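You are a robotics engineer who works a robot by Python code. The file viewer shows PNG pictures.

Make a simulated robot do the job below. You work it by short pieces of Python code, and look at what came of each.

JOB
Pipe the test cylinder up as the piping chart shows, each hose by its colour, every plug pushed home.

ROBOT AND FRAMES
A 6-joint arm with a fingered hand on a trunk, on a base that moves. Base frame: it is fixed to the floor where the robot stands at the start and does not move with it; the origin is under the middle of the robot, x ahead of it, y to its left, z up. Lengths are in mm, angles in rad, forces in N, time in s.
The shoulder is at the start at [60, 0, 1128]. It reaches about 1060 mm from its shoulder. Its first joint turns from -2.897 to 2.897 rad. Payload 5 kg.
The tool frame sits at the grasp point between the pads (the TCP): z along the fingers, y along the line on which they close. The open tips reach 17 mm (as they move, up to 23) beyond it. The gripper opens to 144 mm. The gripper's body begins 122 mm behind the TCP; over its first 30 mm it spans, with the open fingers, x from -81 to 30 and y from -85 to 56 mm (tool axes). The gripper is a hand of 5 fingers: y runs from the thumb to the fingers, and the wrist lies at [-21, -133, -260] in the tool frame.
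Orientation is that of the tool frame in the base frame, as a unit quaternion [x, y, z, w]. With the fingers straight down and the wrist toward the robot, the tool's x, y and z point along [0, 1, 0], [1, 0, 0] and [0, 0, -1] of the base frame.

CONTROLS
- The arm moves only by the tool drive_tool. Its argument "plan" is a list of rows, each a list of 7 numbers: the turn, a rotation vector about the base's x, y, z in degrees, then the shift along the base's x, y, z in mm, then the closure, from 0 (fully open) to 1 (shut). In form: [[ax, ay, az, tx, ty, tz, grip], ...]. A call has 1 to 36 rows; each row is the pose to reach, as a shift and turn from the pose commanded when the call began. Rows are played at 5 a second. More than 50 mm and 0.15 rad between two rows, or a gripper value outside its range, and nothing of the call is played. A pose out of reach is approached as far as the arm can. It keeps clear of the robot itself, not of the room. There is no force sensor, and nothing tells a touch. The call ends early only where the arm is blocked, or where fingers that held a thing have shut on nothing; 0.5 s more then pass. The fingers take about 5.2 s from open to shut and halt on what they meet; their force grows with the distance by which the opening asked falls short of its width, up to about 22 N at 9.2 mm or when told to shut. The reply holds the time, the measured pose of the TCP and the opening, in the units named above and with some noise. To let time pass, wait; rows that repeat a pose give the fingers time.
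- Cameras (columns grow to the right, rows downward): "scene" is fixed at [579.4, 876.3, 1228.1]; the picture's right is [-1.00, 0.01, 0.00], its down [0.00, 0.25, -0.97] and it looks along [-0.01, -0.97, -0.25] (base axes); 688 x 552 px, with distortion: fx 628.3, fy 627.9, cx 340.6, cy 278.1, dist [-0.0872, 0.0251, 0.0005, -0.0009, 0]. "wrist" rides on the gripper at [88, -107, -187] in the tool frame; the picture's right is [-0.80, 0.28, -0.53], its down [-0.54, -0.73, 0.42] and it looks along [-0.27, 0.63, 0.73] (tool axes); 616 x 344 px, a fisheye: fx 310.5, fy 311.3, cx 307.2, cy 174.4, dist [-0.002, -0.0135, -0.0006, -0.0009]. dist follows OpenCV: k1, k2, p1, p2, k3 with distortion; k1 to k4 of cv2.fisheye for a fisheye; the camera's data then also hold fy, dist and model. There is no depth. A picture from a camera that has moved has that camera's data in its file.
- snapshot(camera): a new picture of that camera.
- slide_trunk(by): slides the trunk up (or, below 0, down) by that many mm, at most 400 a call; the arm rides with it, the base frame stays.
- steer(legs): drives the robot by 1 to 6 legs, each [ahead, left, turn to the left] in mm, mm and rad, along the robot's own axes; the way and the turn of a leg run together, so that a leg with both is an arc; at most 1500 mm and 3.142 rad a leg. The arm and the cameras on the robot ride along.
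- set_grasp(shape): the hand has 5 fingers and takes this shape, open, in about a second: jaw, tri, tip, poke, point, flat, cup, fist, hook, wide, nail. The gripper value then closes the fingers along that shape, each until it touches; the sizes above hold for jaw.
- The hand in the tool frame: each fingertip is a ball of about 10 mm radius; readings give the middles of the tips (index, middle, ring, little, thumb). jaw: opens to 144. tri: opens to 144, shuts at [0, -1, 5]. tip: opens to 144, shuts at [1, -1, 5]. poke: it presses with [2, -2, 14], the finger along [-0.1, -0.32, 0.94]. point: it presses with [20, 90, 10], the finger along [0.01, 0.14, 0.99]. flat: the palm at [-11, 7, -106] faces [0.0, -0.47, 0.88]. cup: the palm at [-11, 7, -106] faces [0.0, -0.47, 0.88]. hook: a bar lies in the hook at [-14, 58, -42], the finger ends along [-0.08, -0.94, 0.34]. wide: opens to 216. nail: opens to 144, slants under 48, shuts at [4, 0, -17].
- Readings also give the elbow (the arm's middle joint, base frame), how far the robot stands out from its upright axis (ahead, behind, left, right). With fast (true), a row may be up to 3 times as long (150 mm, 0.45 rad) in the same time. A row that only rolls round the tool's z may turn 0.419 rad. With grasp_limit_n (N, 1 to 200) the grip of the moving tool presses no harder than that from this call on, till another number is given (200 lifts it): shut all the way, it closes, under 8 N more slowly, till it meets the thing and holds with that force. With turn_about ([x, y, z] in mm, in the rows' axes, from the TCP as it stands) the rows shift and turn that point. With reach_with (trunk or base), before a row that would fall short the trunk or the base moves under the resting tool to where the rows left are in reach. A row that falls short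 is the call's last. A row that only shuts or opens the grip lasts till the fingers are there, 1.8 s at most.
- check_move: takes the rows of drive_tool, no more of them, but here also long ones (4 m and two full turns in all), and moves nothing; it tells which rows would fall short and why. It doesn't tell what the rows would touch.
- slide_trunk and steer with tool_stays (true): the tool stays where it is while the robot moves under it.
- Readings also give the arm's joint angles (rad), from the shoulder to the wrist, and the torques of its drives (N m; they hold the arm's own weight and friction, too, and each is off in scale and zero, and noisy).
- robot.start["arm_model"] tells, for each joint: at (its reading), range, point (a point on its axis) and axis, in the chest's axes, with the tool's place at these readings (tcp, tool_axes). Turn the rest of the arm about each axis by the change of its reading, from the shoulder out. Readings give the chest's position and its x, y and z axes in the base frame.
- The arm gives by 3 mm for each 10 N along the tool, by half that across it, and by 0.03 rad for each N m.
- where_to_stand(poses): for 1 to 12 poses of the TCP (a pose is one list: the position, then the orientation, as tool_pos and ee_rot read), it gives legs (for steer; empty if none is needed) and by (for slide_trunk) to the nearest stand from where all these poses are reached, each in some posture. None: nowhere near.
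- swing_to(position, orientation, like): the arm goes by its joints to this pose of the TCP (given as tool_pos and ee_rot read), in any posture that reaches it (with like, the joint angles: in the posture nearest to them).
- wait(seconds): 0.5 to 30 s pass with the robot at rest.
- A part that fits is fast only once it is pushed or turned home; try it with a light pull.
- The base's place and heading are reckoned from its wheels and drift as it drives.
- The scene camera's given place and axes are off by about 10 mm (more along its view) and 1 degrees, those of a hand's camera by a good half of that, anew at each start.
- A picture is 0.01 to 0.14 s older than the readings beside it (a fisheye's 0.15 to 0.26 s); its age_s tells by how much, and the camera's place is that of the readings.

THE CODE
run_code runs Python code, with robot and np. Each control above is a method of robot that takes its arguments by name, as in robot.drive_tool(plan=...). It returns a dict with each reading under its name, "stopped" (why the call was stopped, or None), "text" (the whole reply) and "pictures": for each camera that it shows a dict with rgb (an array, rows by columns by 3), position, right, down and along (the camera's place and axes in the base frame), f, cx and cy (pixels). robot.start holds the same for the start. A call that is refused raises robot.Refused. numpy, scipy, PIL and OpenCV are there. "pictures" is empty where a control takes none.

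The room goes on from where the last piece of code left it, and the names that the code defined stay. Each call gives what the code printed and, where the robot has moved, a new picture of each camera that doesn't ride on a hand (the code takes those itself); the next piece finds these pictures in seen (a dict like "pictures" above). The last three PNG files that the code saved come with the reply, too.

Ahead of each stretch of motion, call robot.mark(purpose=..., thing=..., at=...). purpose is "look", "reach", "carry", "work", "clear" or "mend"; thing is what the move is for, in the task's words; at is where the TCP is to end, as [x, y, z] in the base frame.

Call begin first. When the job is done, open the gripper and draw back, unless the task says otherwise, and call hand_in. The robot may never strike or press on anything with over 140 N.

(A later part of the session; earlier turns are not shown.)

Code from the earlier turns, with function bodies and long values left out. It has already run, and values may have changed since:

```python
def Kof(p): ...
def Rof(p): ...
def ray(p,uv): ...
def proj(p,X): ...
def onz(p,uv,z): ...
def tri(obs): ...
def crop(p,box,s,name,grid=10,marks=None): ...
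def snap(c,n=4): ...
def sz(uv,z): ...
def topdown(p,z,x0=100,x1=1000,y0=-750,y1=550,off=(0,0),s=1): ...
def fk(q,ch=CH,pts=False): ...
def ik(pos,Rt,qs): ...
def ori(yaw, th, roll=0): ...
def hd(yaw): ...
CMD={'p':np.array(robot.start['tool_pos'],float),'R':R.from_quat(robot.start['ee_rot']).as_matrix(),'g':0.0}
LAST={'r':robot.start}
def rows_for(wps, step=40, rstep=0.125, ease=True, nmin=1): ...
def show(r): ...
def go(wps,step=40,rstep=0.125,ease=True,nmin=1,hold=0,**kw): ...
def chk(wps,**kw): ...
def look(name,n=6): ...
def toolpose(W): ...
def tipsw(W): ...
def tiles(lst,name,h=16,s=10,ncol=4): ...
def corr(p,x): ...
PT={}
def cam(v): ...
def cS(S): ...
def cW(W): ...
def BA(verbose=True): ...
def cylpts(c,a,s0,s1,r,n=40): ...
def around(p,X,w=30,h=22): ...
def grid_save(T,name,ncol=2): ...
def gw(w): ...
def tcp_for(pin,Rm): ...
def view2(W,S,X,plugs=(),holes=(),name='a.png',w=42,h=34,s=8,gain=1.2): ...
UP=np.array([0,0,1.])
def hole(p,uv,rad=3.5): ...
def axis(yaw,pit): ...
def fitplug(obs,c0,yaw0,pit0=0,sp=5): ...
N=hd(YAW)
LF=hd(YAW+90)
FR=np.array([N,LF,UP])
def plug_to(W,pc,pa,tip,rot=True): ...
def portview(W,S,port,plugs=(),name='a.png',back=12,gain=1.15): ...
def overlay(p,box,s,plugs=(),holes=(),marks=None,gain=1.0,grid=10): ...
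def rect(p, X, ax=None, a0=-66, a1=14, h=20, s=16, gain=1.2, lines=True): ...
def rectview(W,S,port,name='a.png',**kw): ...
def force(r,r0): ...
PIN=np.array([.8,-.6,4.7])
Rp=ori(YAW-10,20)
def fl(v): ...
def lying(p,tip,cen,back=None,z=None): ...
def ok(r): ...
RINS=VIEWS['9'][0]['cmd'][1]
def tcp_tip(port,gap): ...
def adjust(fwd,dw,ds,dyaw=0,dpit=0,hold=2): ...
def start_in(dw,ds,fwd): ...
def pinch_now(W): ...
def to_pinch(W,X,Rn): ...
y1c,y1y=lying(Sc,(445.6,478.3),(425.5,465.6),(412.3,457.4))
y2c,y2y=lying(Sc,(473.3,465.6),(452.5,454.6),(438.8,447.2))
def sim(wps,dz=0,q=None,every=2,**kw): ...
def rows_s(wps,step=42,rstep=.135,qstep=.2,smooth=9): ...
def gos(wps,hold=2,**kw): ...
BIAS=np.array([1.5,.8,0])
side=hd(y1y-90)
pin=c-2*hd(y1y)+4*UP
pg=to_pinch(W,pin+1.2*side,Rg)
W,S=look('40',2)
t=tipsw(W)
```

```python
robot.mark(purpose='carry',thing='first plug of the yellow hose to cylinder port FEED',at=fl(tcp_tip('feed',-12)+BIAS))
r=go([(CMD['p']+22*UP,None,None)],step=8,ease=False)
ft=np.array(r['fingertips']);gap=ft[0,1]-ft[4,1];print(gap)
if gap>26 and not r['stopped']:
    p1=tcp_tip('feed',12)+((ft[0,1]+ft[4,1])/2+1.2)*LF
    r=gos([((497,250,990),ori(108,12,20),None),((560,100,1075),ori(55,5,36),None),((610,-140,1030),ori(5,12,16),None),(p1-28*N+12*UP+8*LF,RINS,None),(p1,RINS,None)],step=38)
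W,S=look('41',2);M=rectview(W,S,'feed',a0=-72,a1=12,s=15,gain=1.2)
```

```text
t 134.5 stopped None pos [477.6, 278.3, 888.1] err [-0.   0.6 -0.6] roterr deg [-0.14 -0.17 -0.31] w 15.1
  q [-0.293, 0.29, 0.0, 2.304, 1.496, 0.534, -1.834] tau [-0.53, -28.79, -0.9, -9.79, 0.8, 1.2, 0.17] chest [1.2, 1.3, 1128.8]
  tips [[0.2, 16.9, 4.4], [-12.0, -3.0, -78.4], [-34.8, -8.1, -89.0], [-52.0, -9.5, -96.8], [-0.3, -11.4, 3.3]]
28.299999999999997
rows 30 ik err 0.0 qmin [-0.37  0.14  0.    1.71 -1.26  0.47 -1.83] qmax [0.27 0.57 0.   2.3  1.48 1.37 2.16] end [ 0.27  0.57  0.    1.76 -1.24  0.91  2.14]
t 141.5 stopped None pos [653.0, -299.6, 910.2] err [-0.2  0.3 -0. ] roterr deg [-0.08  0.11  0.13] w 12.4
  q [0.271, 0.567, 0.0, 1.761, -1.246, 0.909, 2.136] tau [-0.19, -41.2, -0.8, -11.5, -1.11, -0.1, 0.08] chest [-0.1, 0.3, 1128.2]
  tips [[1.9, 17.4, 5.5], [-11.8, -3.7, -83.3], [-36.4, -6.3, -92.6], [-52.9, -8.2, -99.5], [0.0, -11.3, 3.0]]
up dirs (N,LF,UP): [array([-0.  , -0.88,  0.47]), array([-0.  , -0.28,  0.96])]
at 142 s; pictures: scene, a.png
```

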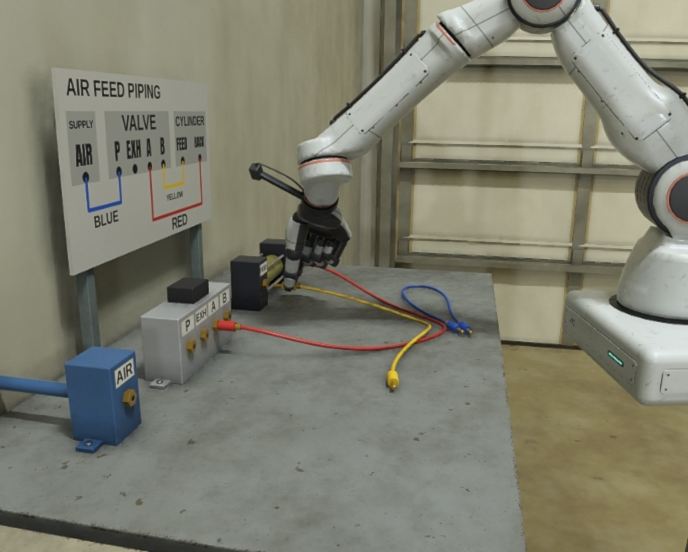

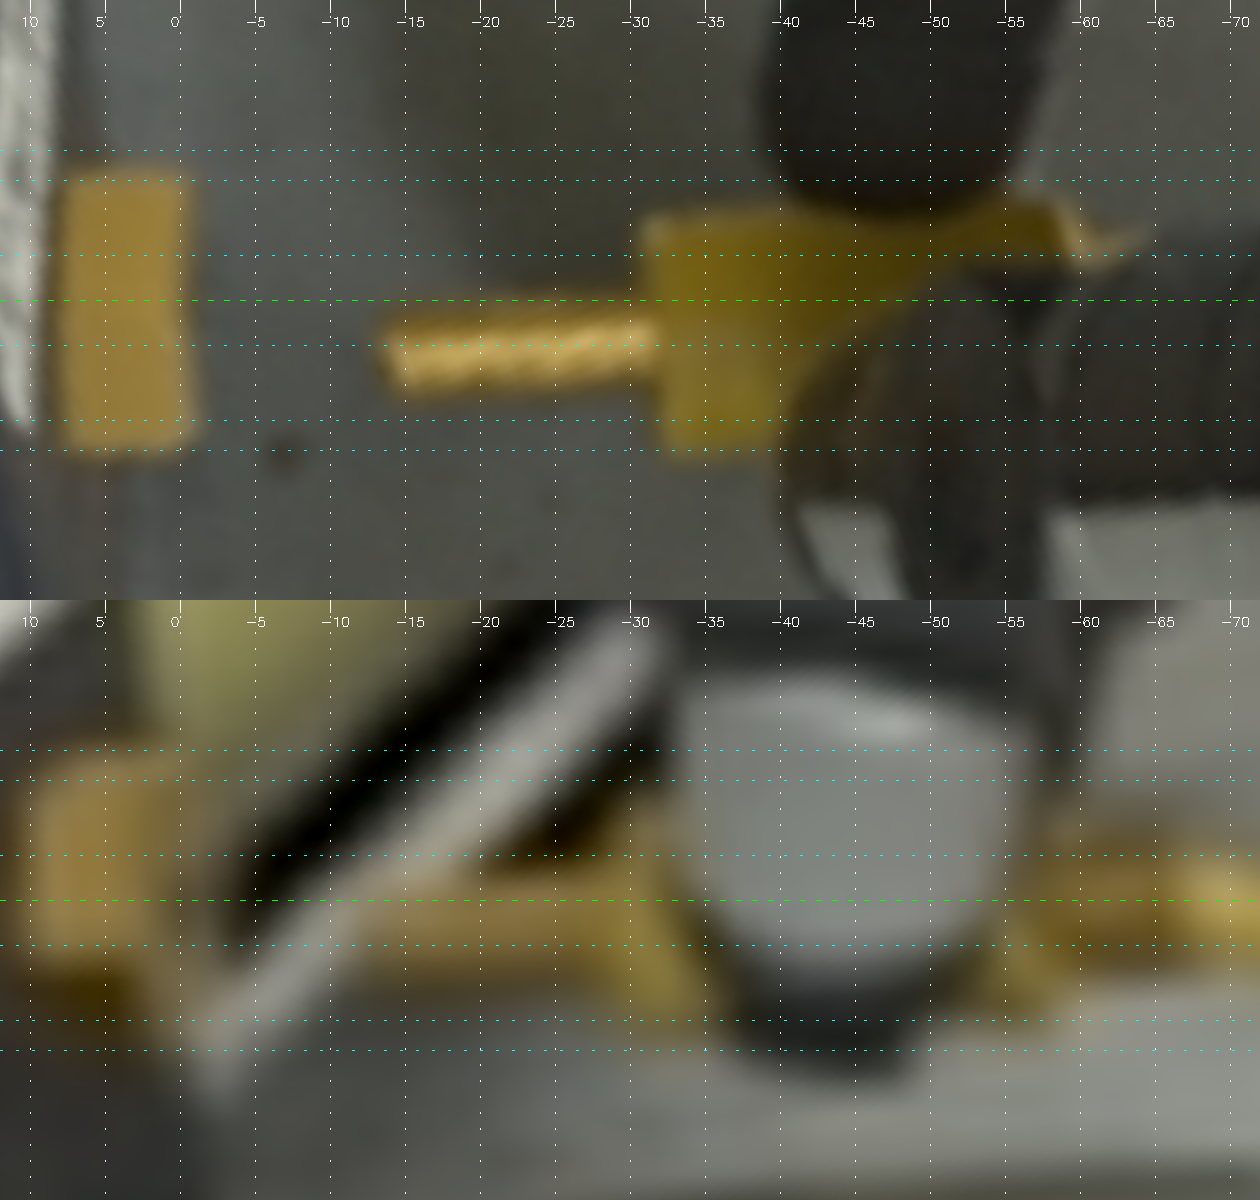

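```python
r=adjust(9,2.7,1.6,dyaw=-3.5,dpit=1)
W,S=look('42',2);M=rectview(W,S,'feed',gain=1.3)
```

```text
LF,UP [-2.566  0.924]
t 143.3 stopped None pos [662.4, -301.1, 909.3] err [ 0.6  1.  -1.2] roterr deg [ 0.02  0.08 -0.01] w 12.4
  q [0.257, 0.597, 0.0, 1.714, -1.241, 0.963, 2.162] tau [-0.56, -42.33, -0.64, -11.63, -1.28, -0.05, 0.17] chest [0.0, 0.3, 1128.2]
  tips [[1.9, 17.4, 5.5], [-11.8, -3.7, -83.3], [-36.4, -6.3, -92.6], [-52.9, -8.2, -99.5], [0.0, -11.3, 3.0]]
up dirs (N,LF,UP): [array([-0.  , -0.89,  0.46]), array([-0.  , -0.28,  0.96])]
at 143 s; pictures: scene, a.png
```

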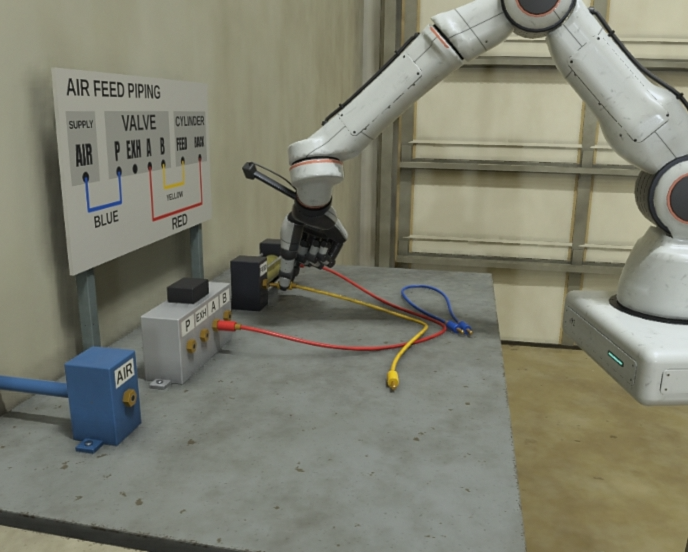

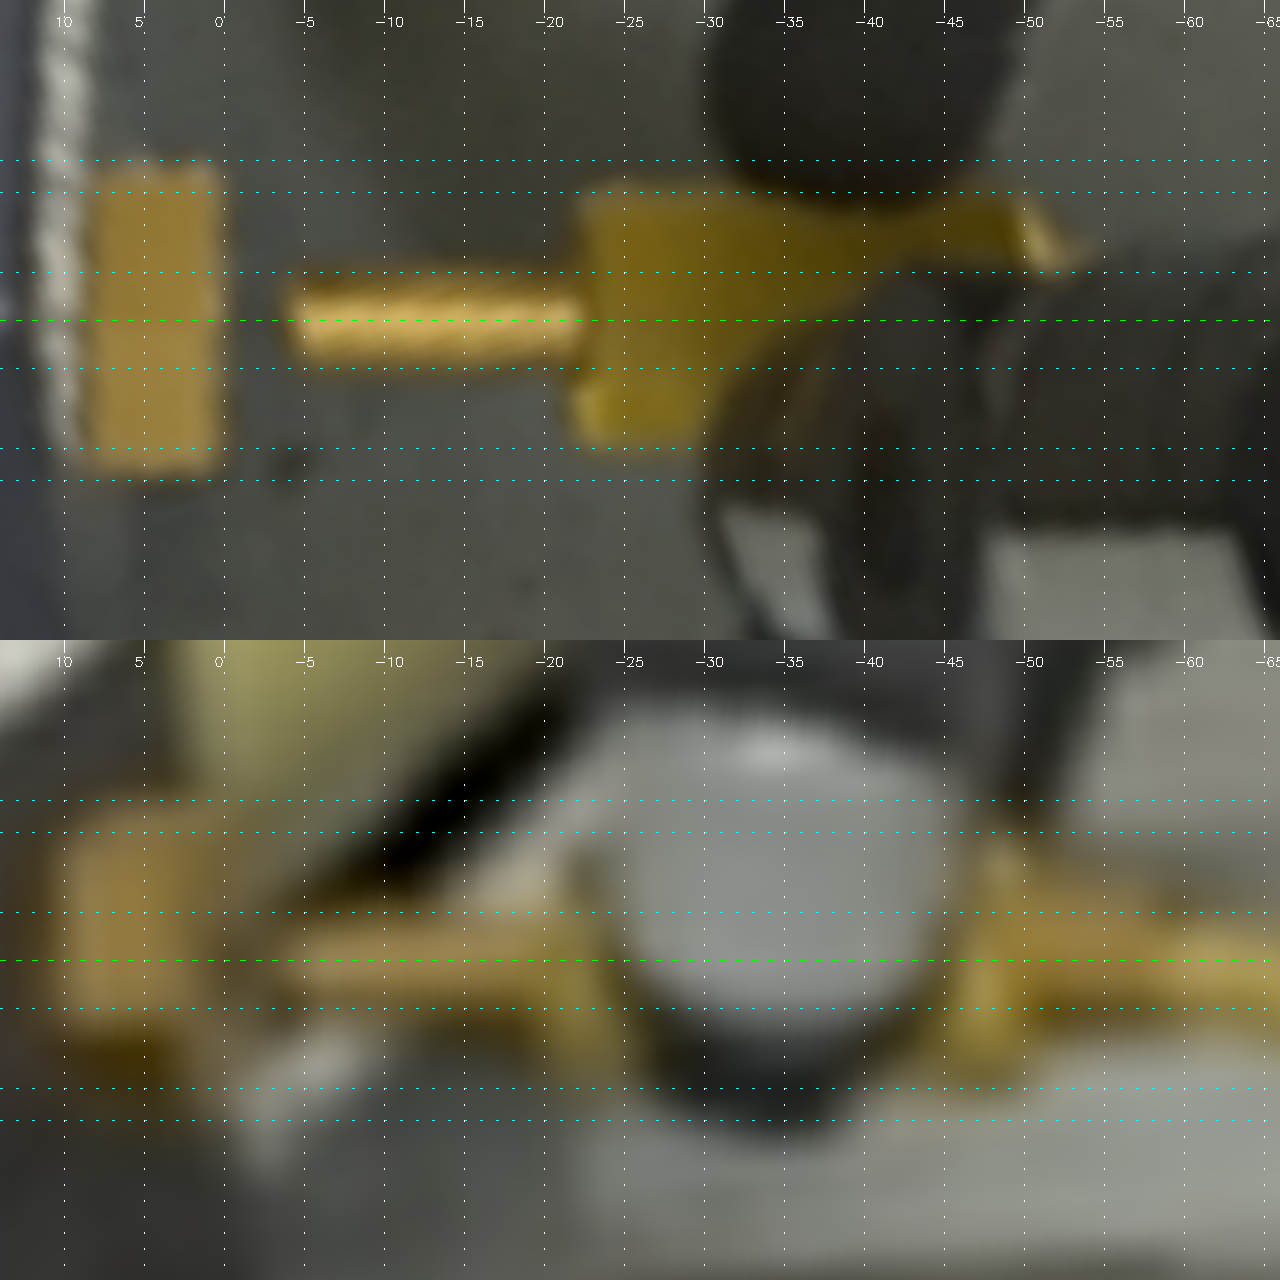

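```python
r0=LAST['r']
robot.mark(purpose='work',thing='push the yellow plug home in cylinder port FEED',at=fl(np.array(r0['tool_pos'])+16*N))
r=start_in(0,0.1,17);print('F',force(r,r0))
W,S=look('43',2);M=rectview(W,S,'feed',gain=1.4)
```

```text
LF,UP [0.063 0.122]
t 145.0 stopped None pos [677.0, -304.3, 910.8] err [-1.4  1.4  0.2] roterr deg [ 0.07  0.3  -0.13] w 12.4
  q [0.257, 0.637, 0.0, 1.646, -1.223, 0.986, 2.122] tau [-0.86, -43.32, -0.79, -13.59, -1.59, -1.21, 0.33] chest [-0.5, 0.4, 1128.3]
  tips [[1.9, 17.4, 5.5], [-11.8, -3.7, -83.3], [-36.4, -6.3, -92.6], [-52.9, -8.2, -99.5], [0.0, -11.3, 3.0]]
F [ 6.1 -0.8 -2.4]
up dirs (N,LF,UP): [array([ 0.  , -0.89,  0.46]), array([-0.  , -0.28,  0.96])]
at 145 s; pictures: scene, a.png
```

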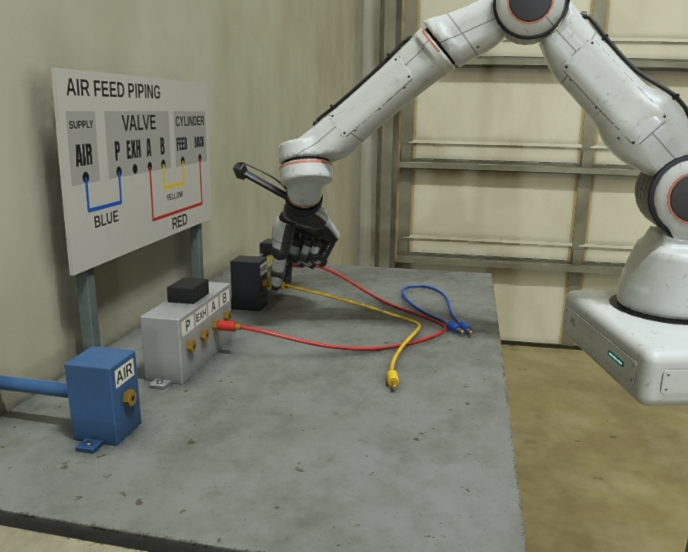

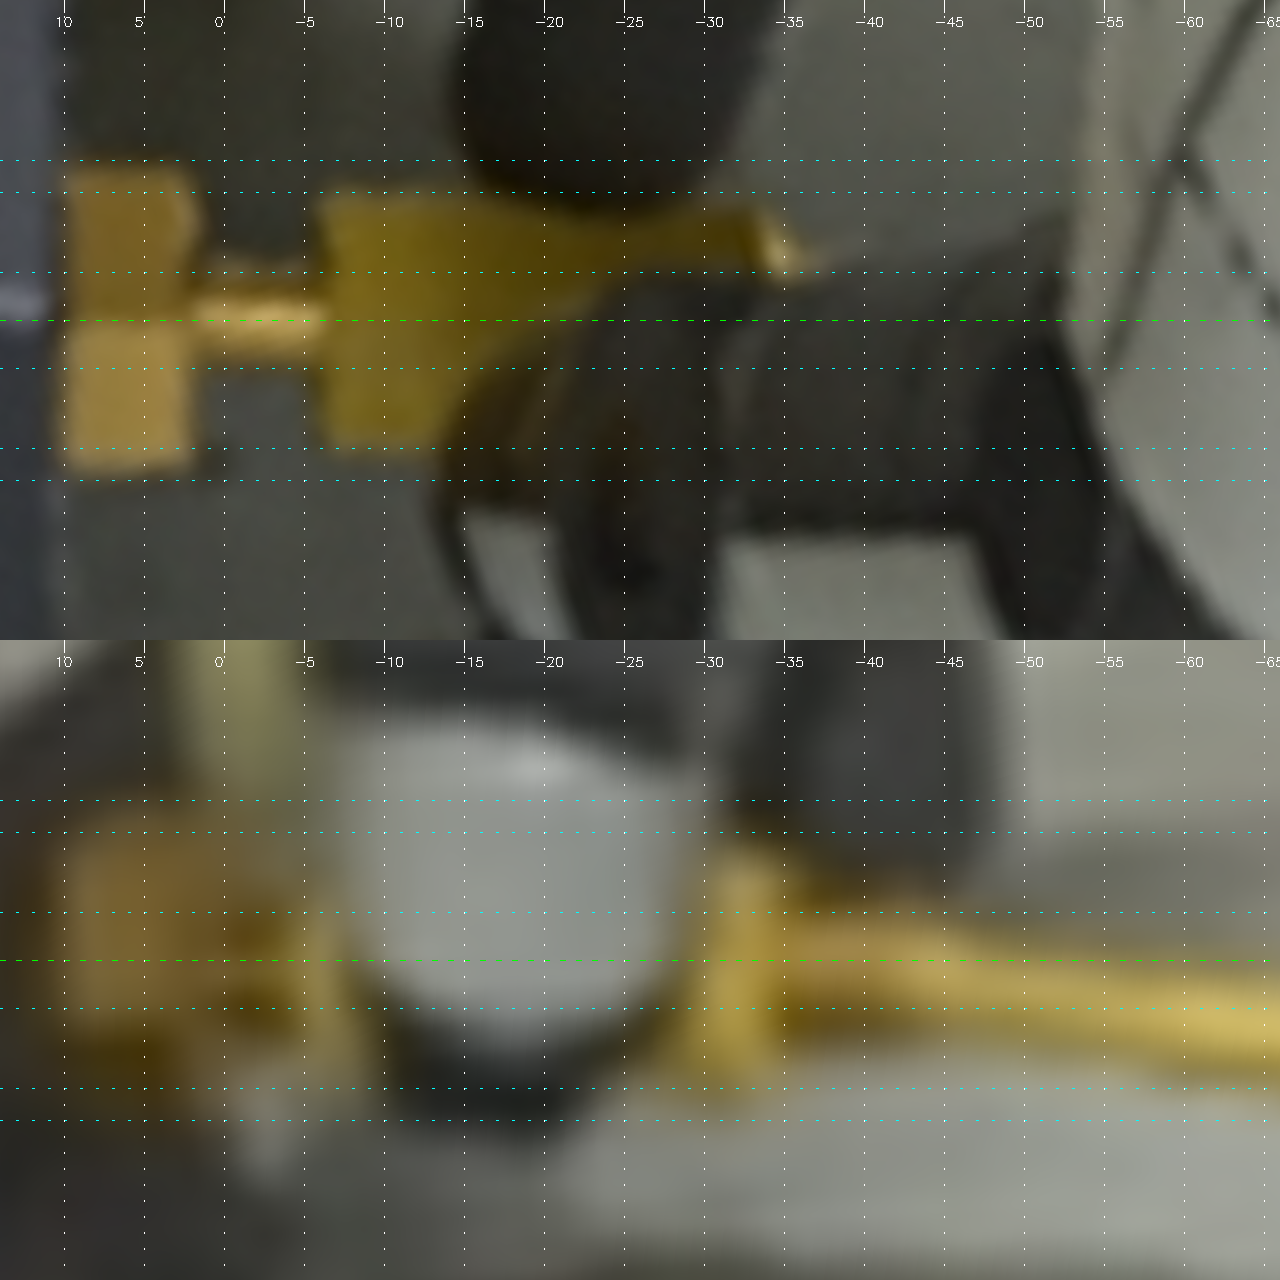

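```python
def regrip(port,shoulder,lf=.7,up=-4.6,Rn=None,err=(1.0,1.8,-1.0),w=22):
    Rn=Rp if Rn is None else Rn
    X=PT[port]+np.array([shoulder-8.3,lf,up])@FR;pg=X-Rn@PIN-np.array(err)
    go([(CMD['p']-2*N,None,gw(w))],hold=1)
    r=go([(CMD['p']+(pg-CMD['p'])*[.7,.7,.35],None,None),(pg,Rn,None)],step=8,rstep=.1,ease=False)
    t=(tipsw({'r':r})-PT[port])@FR.T;print('pinch',t.mean(0),'wanted',[shoulder-8.3,lf,up]);return r
r1=regrip('feed',-34.8)
r=go([(CMD['p'],None,1.0)],hold=4);print('F',force(r,r1))
W,S=look('44',2);M=rectview(W,S,'feed',gain=1.4);print((tipsw(W)-PT['feed'])@FR.T)
```

```text
t 145.9 stopped None pos [677.2, -304.5, 910.8] err [0.8 0.8 0.2] roterr deg [-0.02  0.09  0.22] w 17.5
  q [0.257, 0.634, 0.0, 1.651, -1.227, 0.981, 2.129] tau [-0.65, -42.47, -0.52, -11.51, -1.3, -0.33, 0.17] chest [0.1, 0.3, 1128.2]
  tips [[1.2, 20.5, 4.8], [-11.8, -3.7, -83.3], [-36.4, -6.3, -92.6], [-52.9, -8.2, -99.5], [0.6, -15.2, 3.4]]
t 147.0 stopped None pos [657.9, -305.3, 901.2] err [ 1.3 -0.6 -0.1] roterr deg [0.12 0.13 0.03] w 24.5
  q [0.25, 0.627, 0.0, 1.698, -1.251, 1.011, 2.244] tau [-0.17, -41.61, -0.8, -11.26, -1.13, 0.03, 0.12] chest [0.0, 0.3, 1128.2]
  tips [[1.2, 21.3, 5.9], [-11.4, -4.6, -67.9], [-35.2, -8.9, -78.4], [-52.0, -10.8, -88.4], [0.2, -22.3, 4.1]]
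pinch [-42.281  -1.703  -4.004] wanted [-43.099999999999994, 0.7, -4.6]
t 149.2 stopped None pos [657.9, -305.3, 901.2] err [ 1.3 -0.6 -0.1] roterr deg [0.26 0.22 0.04] w 6.9
  q [0.25, 0.627, 0.0, 1.698, -1.25, 1.011, 2.241] tau [-0.41, -42.38, -1.04, -11.08, -1.26, -0.1, 0.2] chest [0.0, 0.3, 1128.2]
  tips [[2.6, 10.1, 5.3], [-11.4, -4.8, -81.8], [-35.6, -8.4, -91.6], [-51.9, -8.5, -99.2], [0.0, -15.2, 3.3]]
F [ 0.6 -0.  -0.3]
up dirs (N,LF,UP): [array([-0.  , -0.89,  0.45]), array([-0.  , -0.28,  0.96])]
[[-42.262 -12.461  -3.679]
 [-40.963  12.995  -2.605]]
at 149 s; pictures: scene, a.png
```

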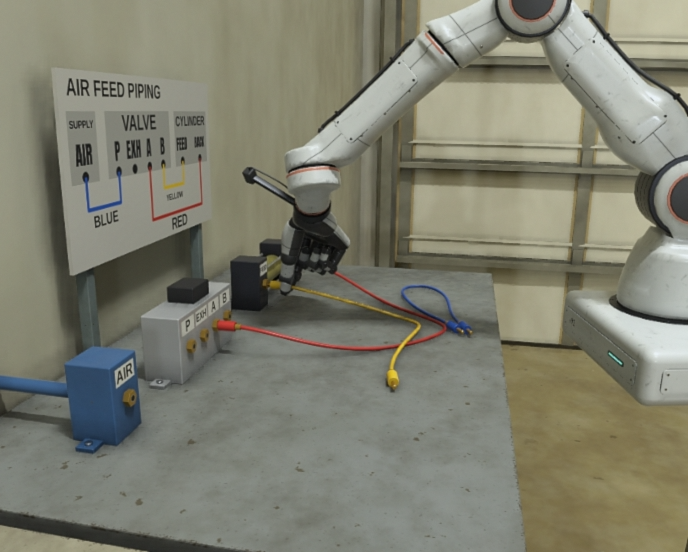

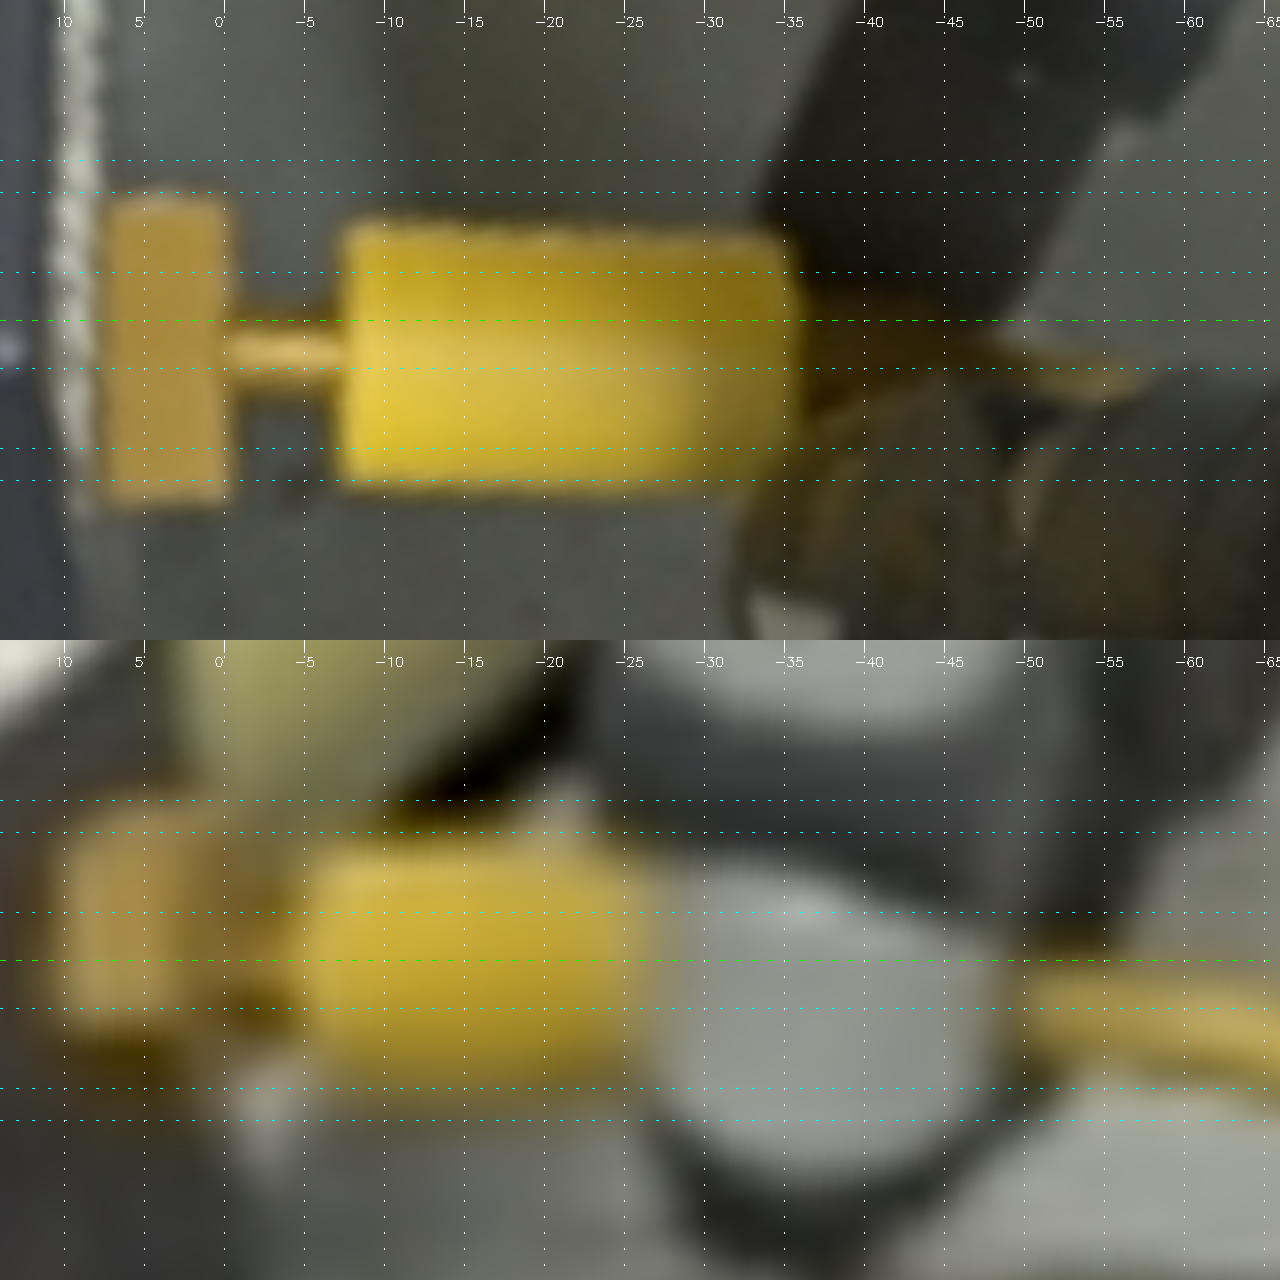

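```python
r=go([(CMD['p']+4*N+.7*UP,None,None),(CMD['p']+27.5*N+1.2*LF+.9*UP,None,None)],step=3.2,ease=False,hold=3);print('F',force(r,r1))
W,S=look('45',2);M=rectview(W,S,'feed',gain=1.4);print((tipsw(W)-PT['feed'])@FR.T)
```

```text
t 151.7 stopped None pos [667.5, -308.0, 900.6] err [-16.2   1.4  -1.6] roterr deg [ 0.18  1.13 -1.19] w 4.5
  q [0.246, 0.674, 0.0, 1.618, -1.229, 1.065, 2.189] tau [-4.95, -54.96, -0.74, -27.17, -4.13, -7.74, 1.66] chest [-1.4, 0.8, 1128.6]
  tips [[4.2, 11.8, 6.0], [-12.2, -2.8, -83.1], [-35.6, -5.6, -93.0], [-53.0, -8.3, -100.2], [-3.3, -10.7, 2.3]]
F [36.7 -1.4 -4.1]
up dirs (N,LF,UP): [array([ 0.  , -0.9 ,  0.44]), array([-0.  , -0.28,  0.96])]
[[-31.222 -15.095  -4.399]
 [-34.99    8.592  -3.435]]
at 152 s; pictures: scene, a.png
```

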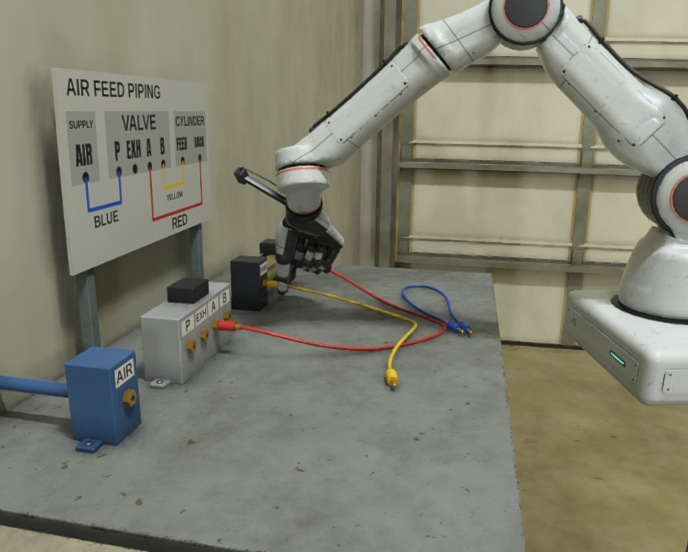

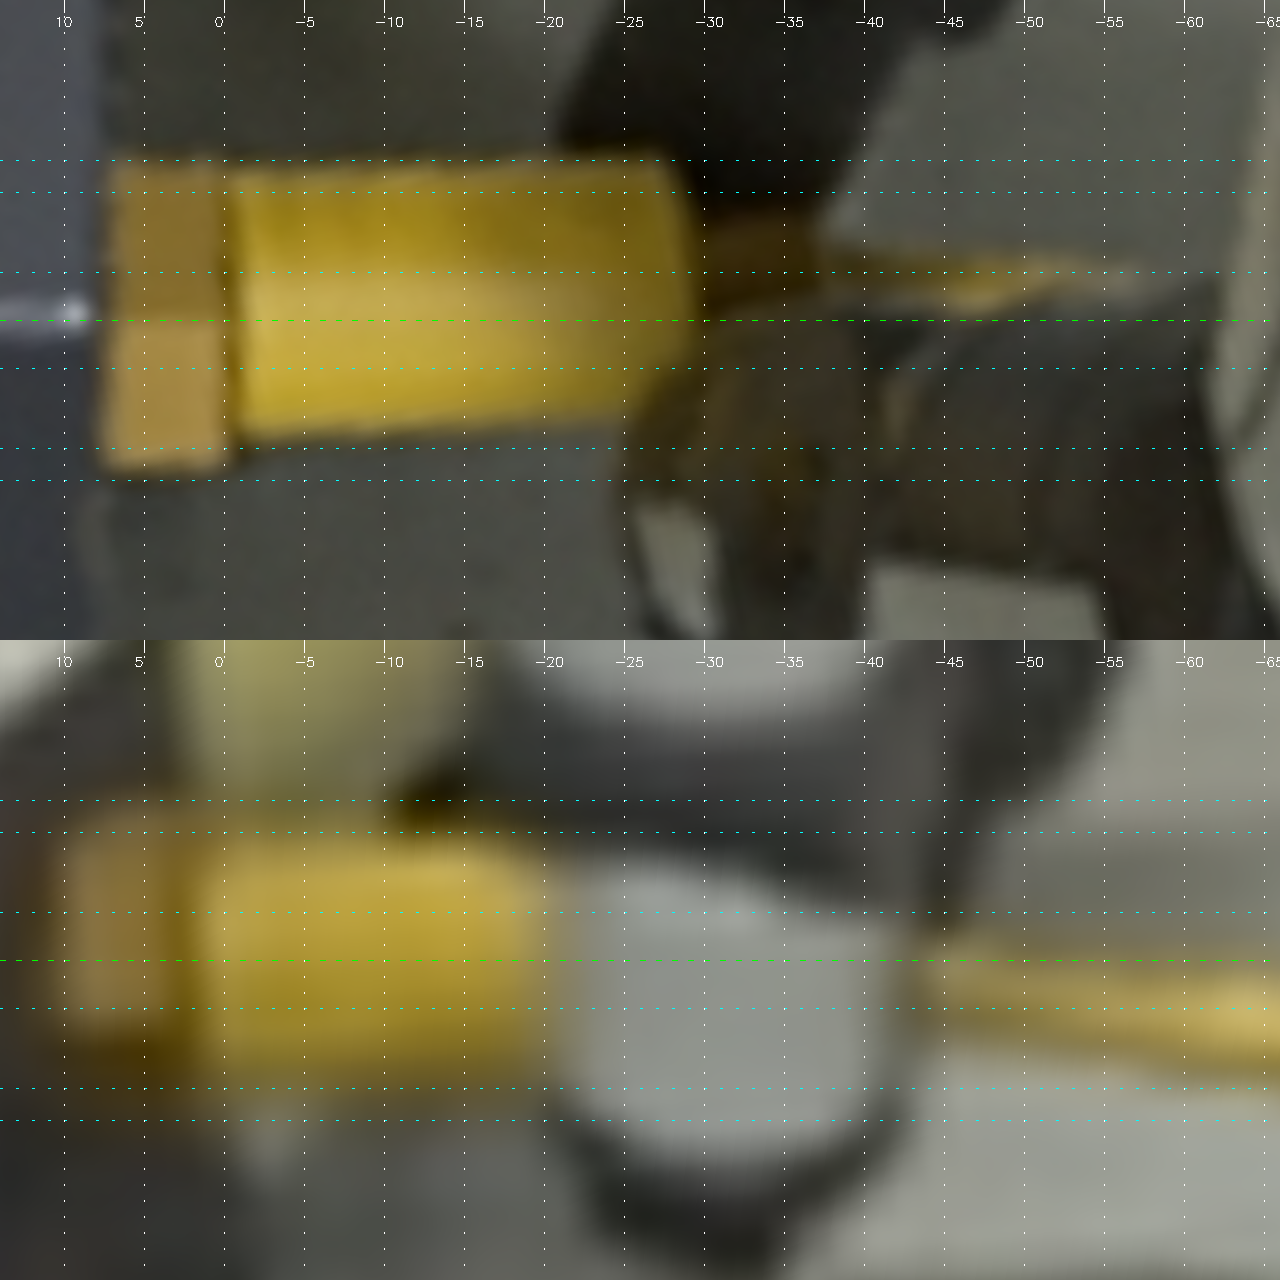

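```python
robot.mark(purpose='work',thing='light pull on the yellow plug in cylinder port FEED',at=fl(np.array(LAST['r']['tool_pos'])-5*N))
r=go([(CMD['p']-23*N-.4*LF-.4*UP,None,None)],step=6,ease=False,hold=1);print('F',force(r,r1))
W,S=look('46',5);M=rectview(W,S,'feed',gain=1.4)
crop(S,(360,305,480,400),10,'b.png',10)
```

```text
t 152.8 stopped None pos [665.2, -303.6, 901.9] err [4.1 1.3 0.1] roterr deg [-0.13 -0.07 -0.14] w 4.5
  q [0.246, 0.637, 0.0, 1.679, -1.253, 1.021, 2.241] tau [-1.15, -43.65, -0.89, -9.89, -1.04, 0.09, -0.09] chest [2.4, -1.4, 1127.5]
  tips [[6.1, 11.5, 6.8], [-12.2, -2.8, -83.1], [-35.6, -5.6, -93.0], [-53.0, -8.3, -100.2], [0.4, -12.4, 2.7]]
F [-1.4  1.5 -0.2]
up dirs (N,LF,UP): [array([ 0.  , -0.89,  0.46]), array([-0.  , -0.28,  0.96])]
at 153 s; pictures: scene, a.png, b.png
```

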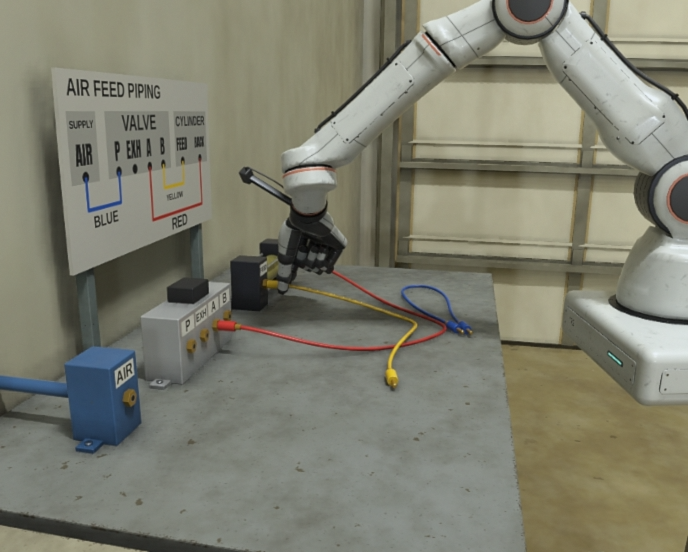

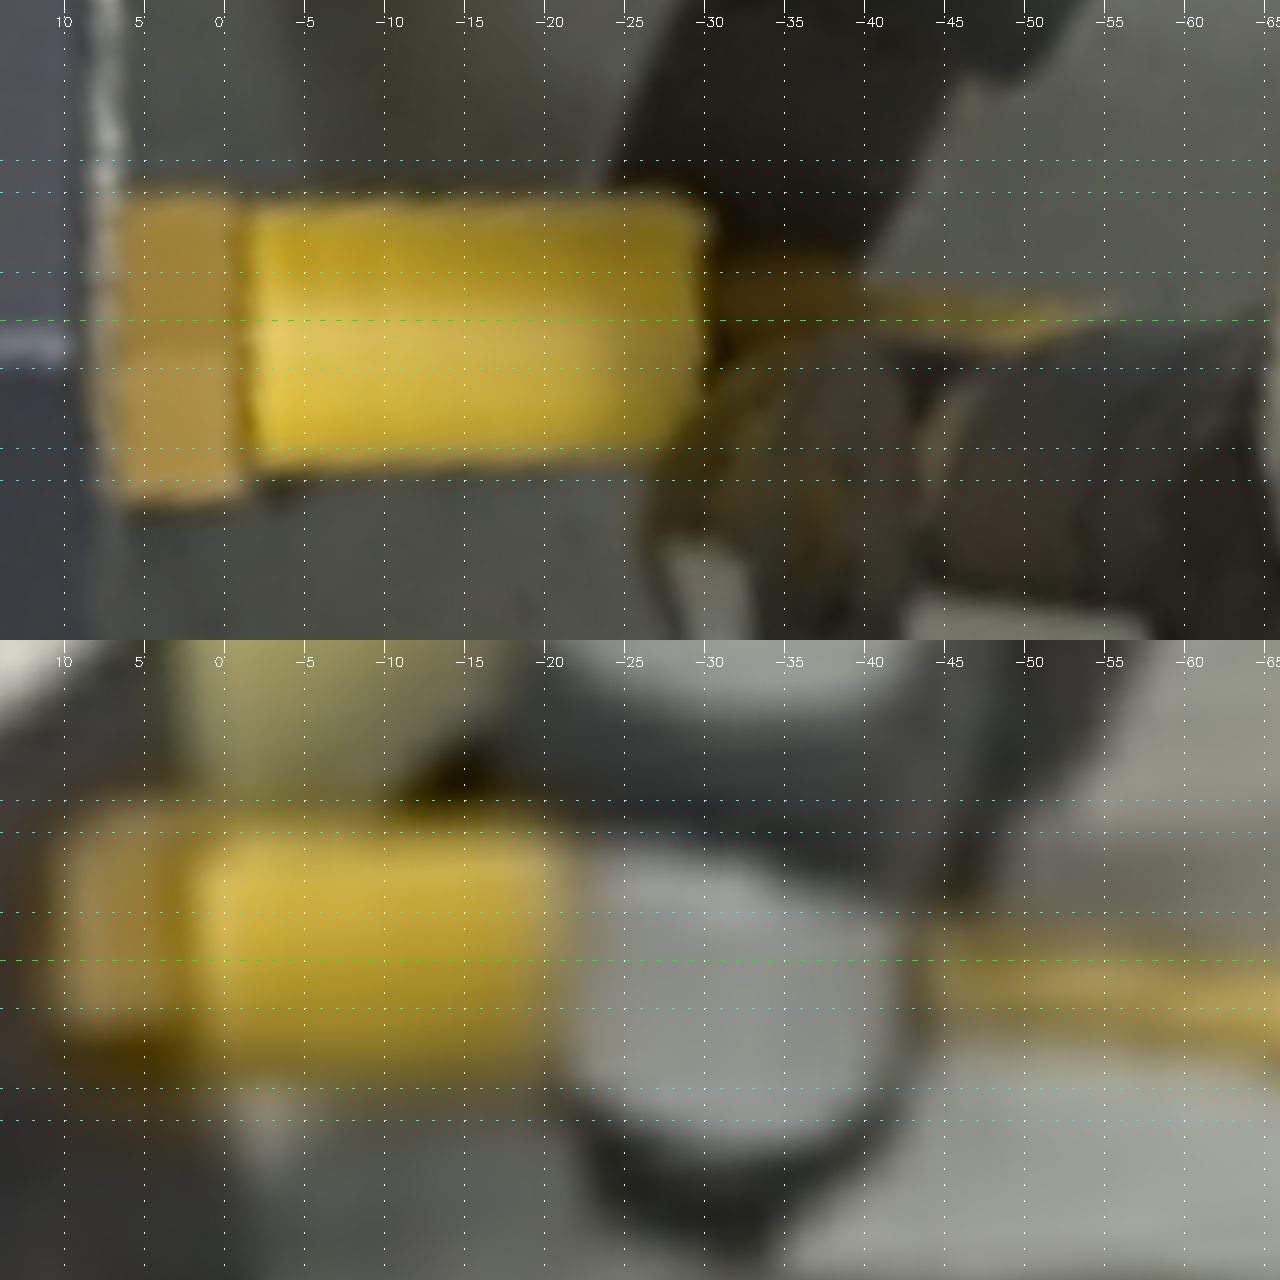

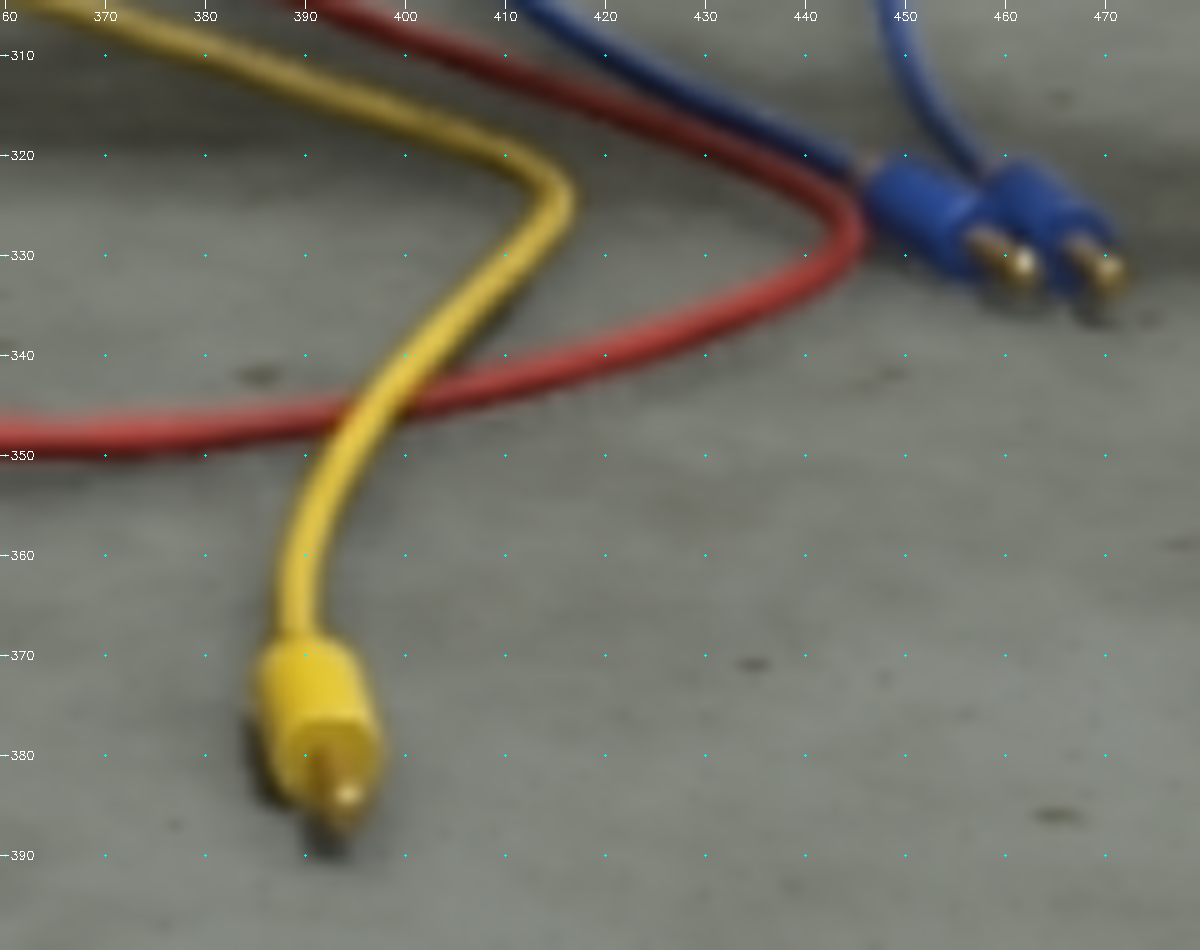

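```python
r=go([(CMD['p']-3*N,None,None)],step=6,ease=False,hold=1);print('F',force(r,r1))
W,S=look('47',3);M=rectview(W,S,'feed',gain=1.4,s=10)
y2c,y2y=lying(cS(S),(393.4,385.2),(391.3,377.3),(390.2,373.6))
```

```text
t 153.3 stopped None pos [663.3, -305.1, 902.1] err [ 5.1 -0.9  0.3] roterr deg [-0.07 -0.06  0.24] w 4.5
  q [0.246, 0.632, 0.0, 1.689, -1.257, 1.014, 2.248] tau [-0.15, -41.07, -0.83, -7.18, -0.56, 1.3, -0.35] chest [2.6, -1.4, 1127.5]
  tips [[6.1, 11.5, 6.8], [-12.2, -2.8, -83.1], [-35.6, -5.6, -93.0], [-53.0, -8.3, -100.2], [2.7, -11.8, 2.6]]
F [-7.   1.3 -0.1]
up dirs (N,LF,UP): [array([-0.  , -0.89,  0.45]), array([ 0.  , -0.28,  0.96])]
centre [489.055  47.095 858.85 ] yaw 90.80456685878683 tip dist 27.485844333499834 len 40.92230435214493
at 153 s; pictures: scene, a.png
```

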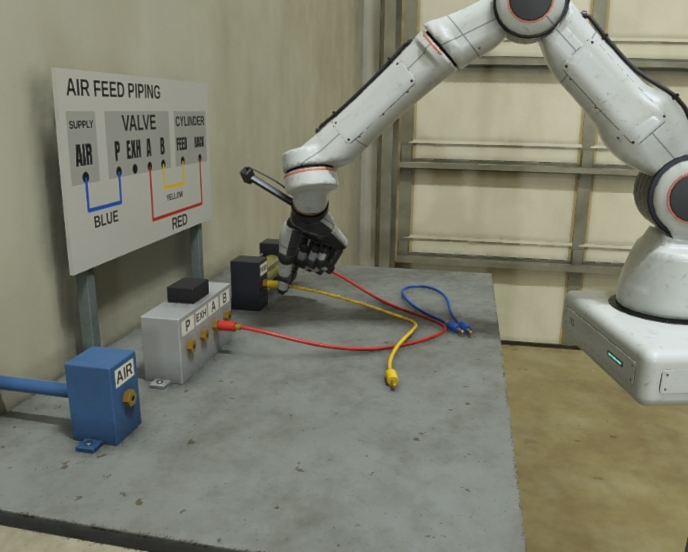

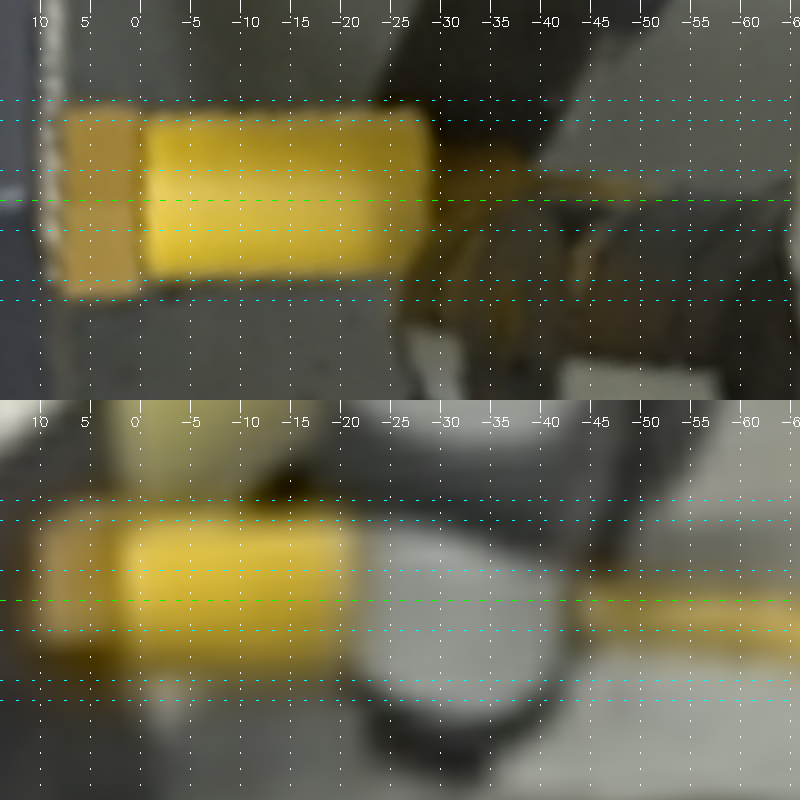

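```python
Rg=ori(y2y,20);pin=y2c-2*hd(y2y)+4*UP+[0,-2,0];BIAS=np.array([1.,.8,0]);pg=tcp_for(pin,Rg);pg[2]=866.2
p0=CMD['p']+4*N
wp=[(p0+50*UP-8*N,None,gw(58)),((590,-160,970),ori(25,8,25),gw(70)),(pg+80*UP+[20,-45,0],ori(y2y-18,10,20),gw(70)),(pg+28*UP,Rg,gw(55))]
rows,end,e=rows_s(wp,step=44,qstep=.22)
if e<1 and len(rows)<34:
    robot.mark(purpose='clear',thing='yellow plug in cylinder port FEED',at=fl(CMD['p']+50*UP))
    r=go([(p0,None,gw(45))],hold=2)
    robot.mark(purpose='reach',thing='second plug of the yellow hose',at=fl(pg+BIAS))
    r=gos(wp,step=44,qstep=.22)
    W,S=look('48',3);t=tipsw(W);print(t.mean(0)-pin)
    view2(W,S,y2c+[0,0,5]+4*hd(y2y),[(y2c,hd(y2y))],gain=1)
```

```text
rows 26 ik err 0.0 qmin [ 0.15  0.03  0.    1.69 -1.25  0.36 -1.97] qmax [0.35 0.63 0.   2.54 1.69 1.07 2.25] end [ 0.24  0.11  0.    2.54  1.69  0.51 -1.97]
t 154.4 stopped None pos [662.9, -305.1, 902.1] err [ 0.8 -0.   0.3] roterr deg [0.08 0.14 0.25] w 47.2
  q [0.246, 0.634, 0.0, 1.684, -1.253, 1.016, 2.241] tau [-0.46, -41.99, -0.87, -10.93, -1.26, -0.02, 0.06] chest [1.1, 1.2, 1128.0]
  tips [[0.5, 33.7, 5.1], [-12.0, -5.6, -66.5], [-35.1, -9.5, -79.8], [-51.6, -11.0, -88.8], [-0.5, -34.3, 4.5]]
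rows 26 ik err 0.0 qmin [ 0.15  0.03  0.    1.68 -1.25  0.36 -1.97] qmax [0.35 0.64 0.   2.54 1.69 1.07 2.24] end [ 0.24  0.11  0.    2.54  1.69  0.51 -1.97]
t 160.1 stopped None pos [490.1, 40.4, 894.8] err [1.4 0.5 0.6] roterr deg [-0.13  0.03 -0.06] w 57.1
  q [0.232, 0.11, 0.0, 2.543, 1.695, 0.506, -1.969] tau [-0.44, -21.47, -0.79, -9.07, 0.67, 1.19, 0.15] chest [1.3, 0.6, 1128.2]
  tips [[-0.5, 38.3, 5.4], [-12.7, -5.9, -66.8], [-35.2, -9.2, -77.4], [-51.8, -11.7, -88.7], [0.9, -39.6, 5.1]]
[ 0.339 -0.731 27.081]
at 160 s; pictures: scene, a.png
```

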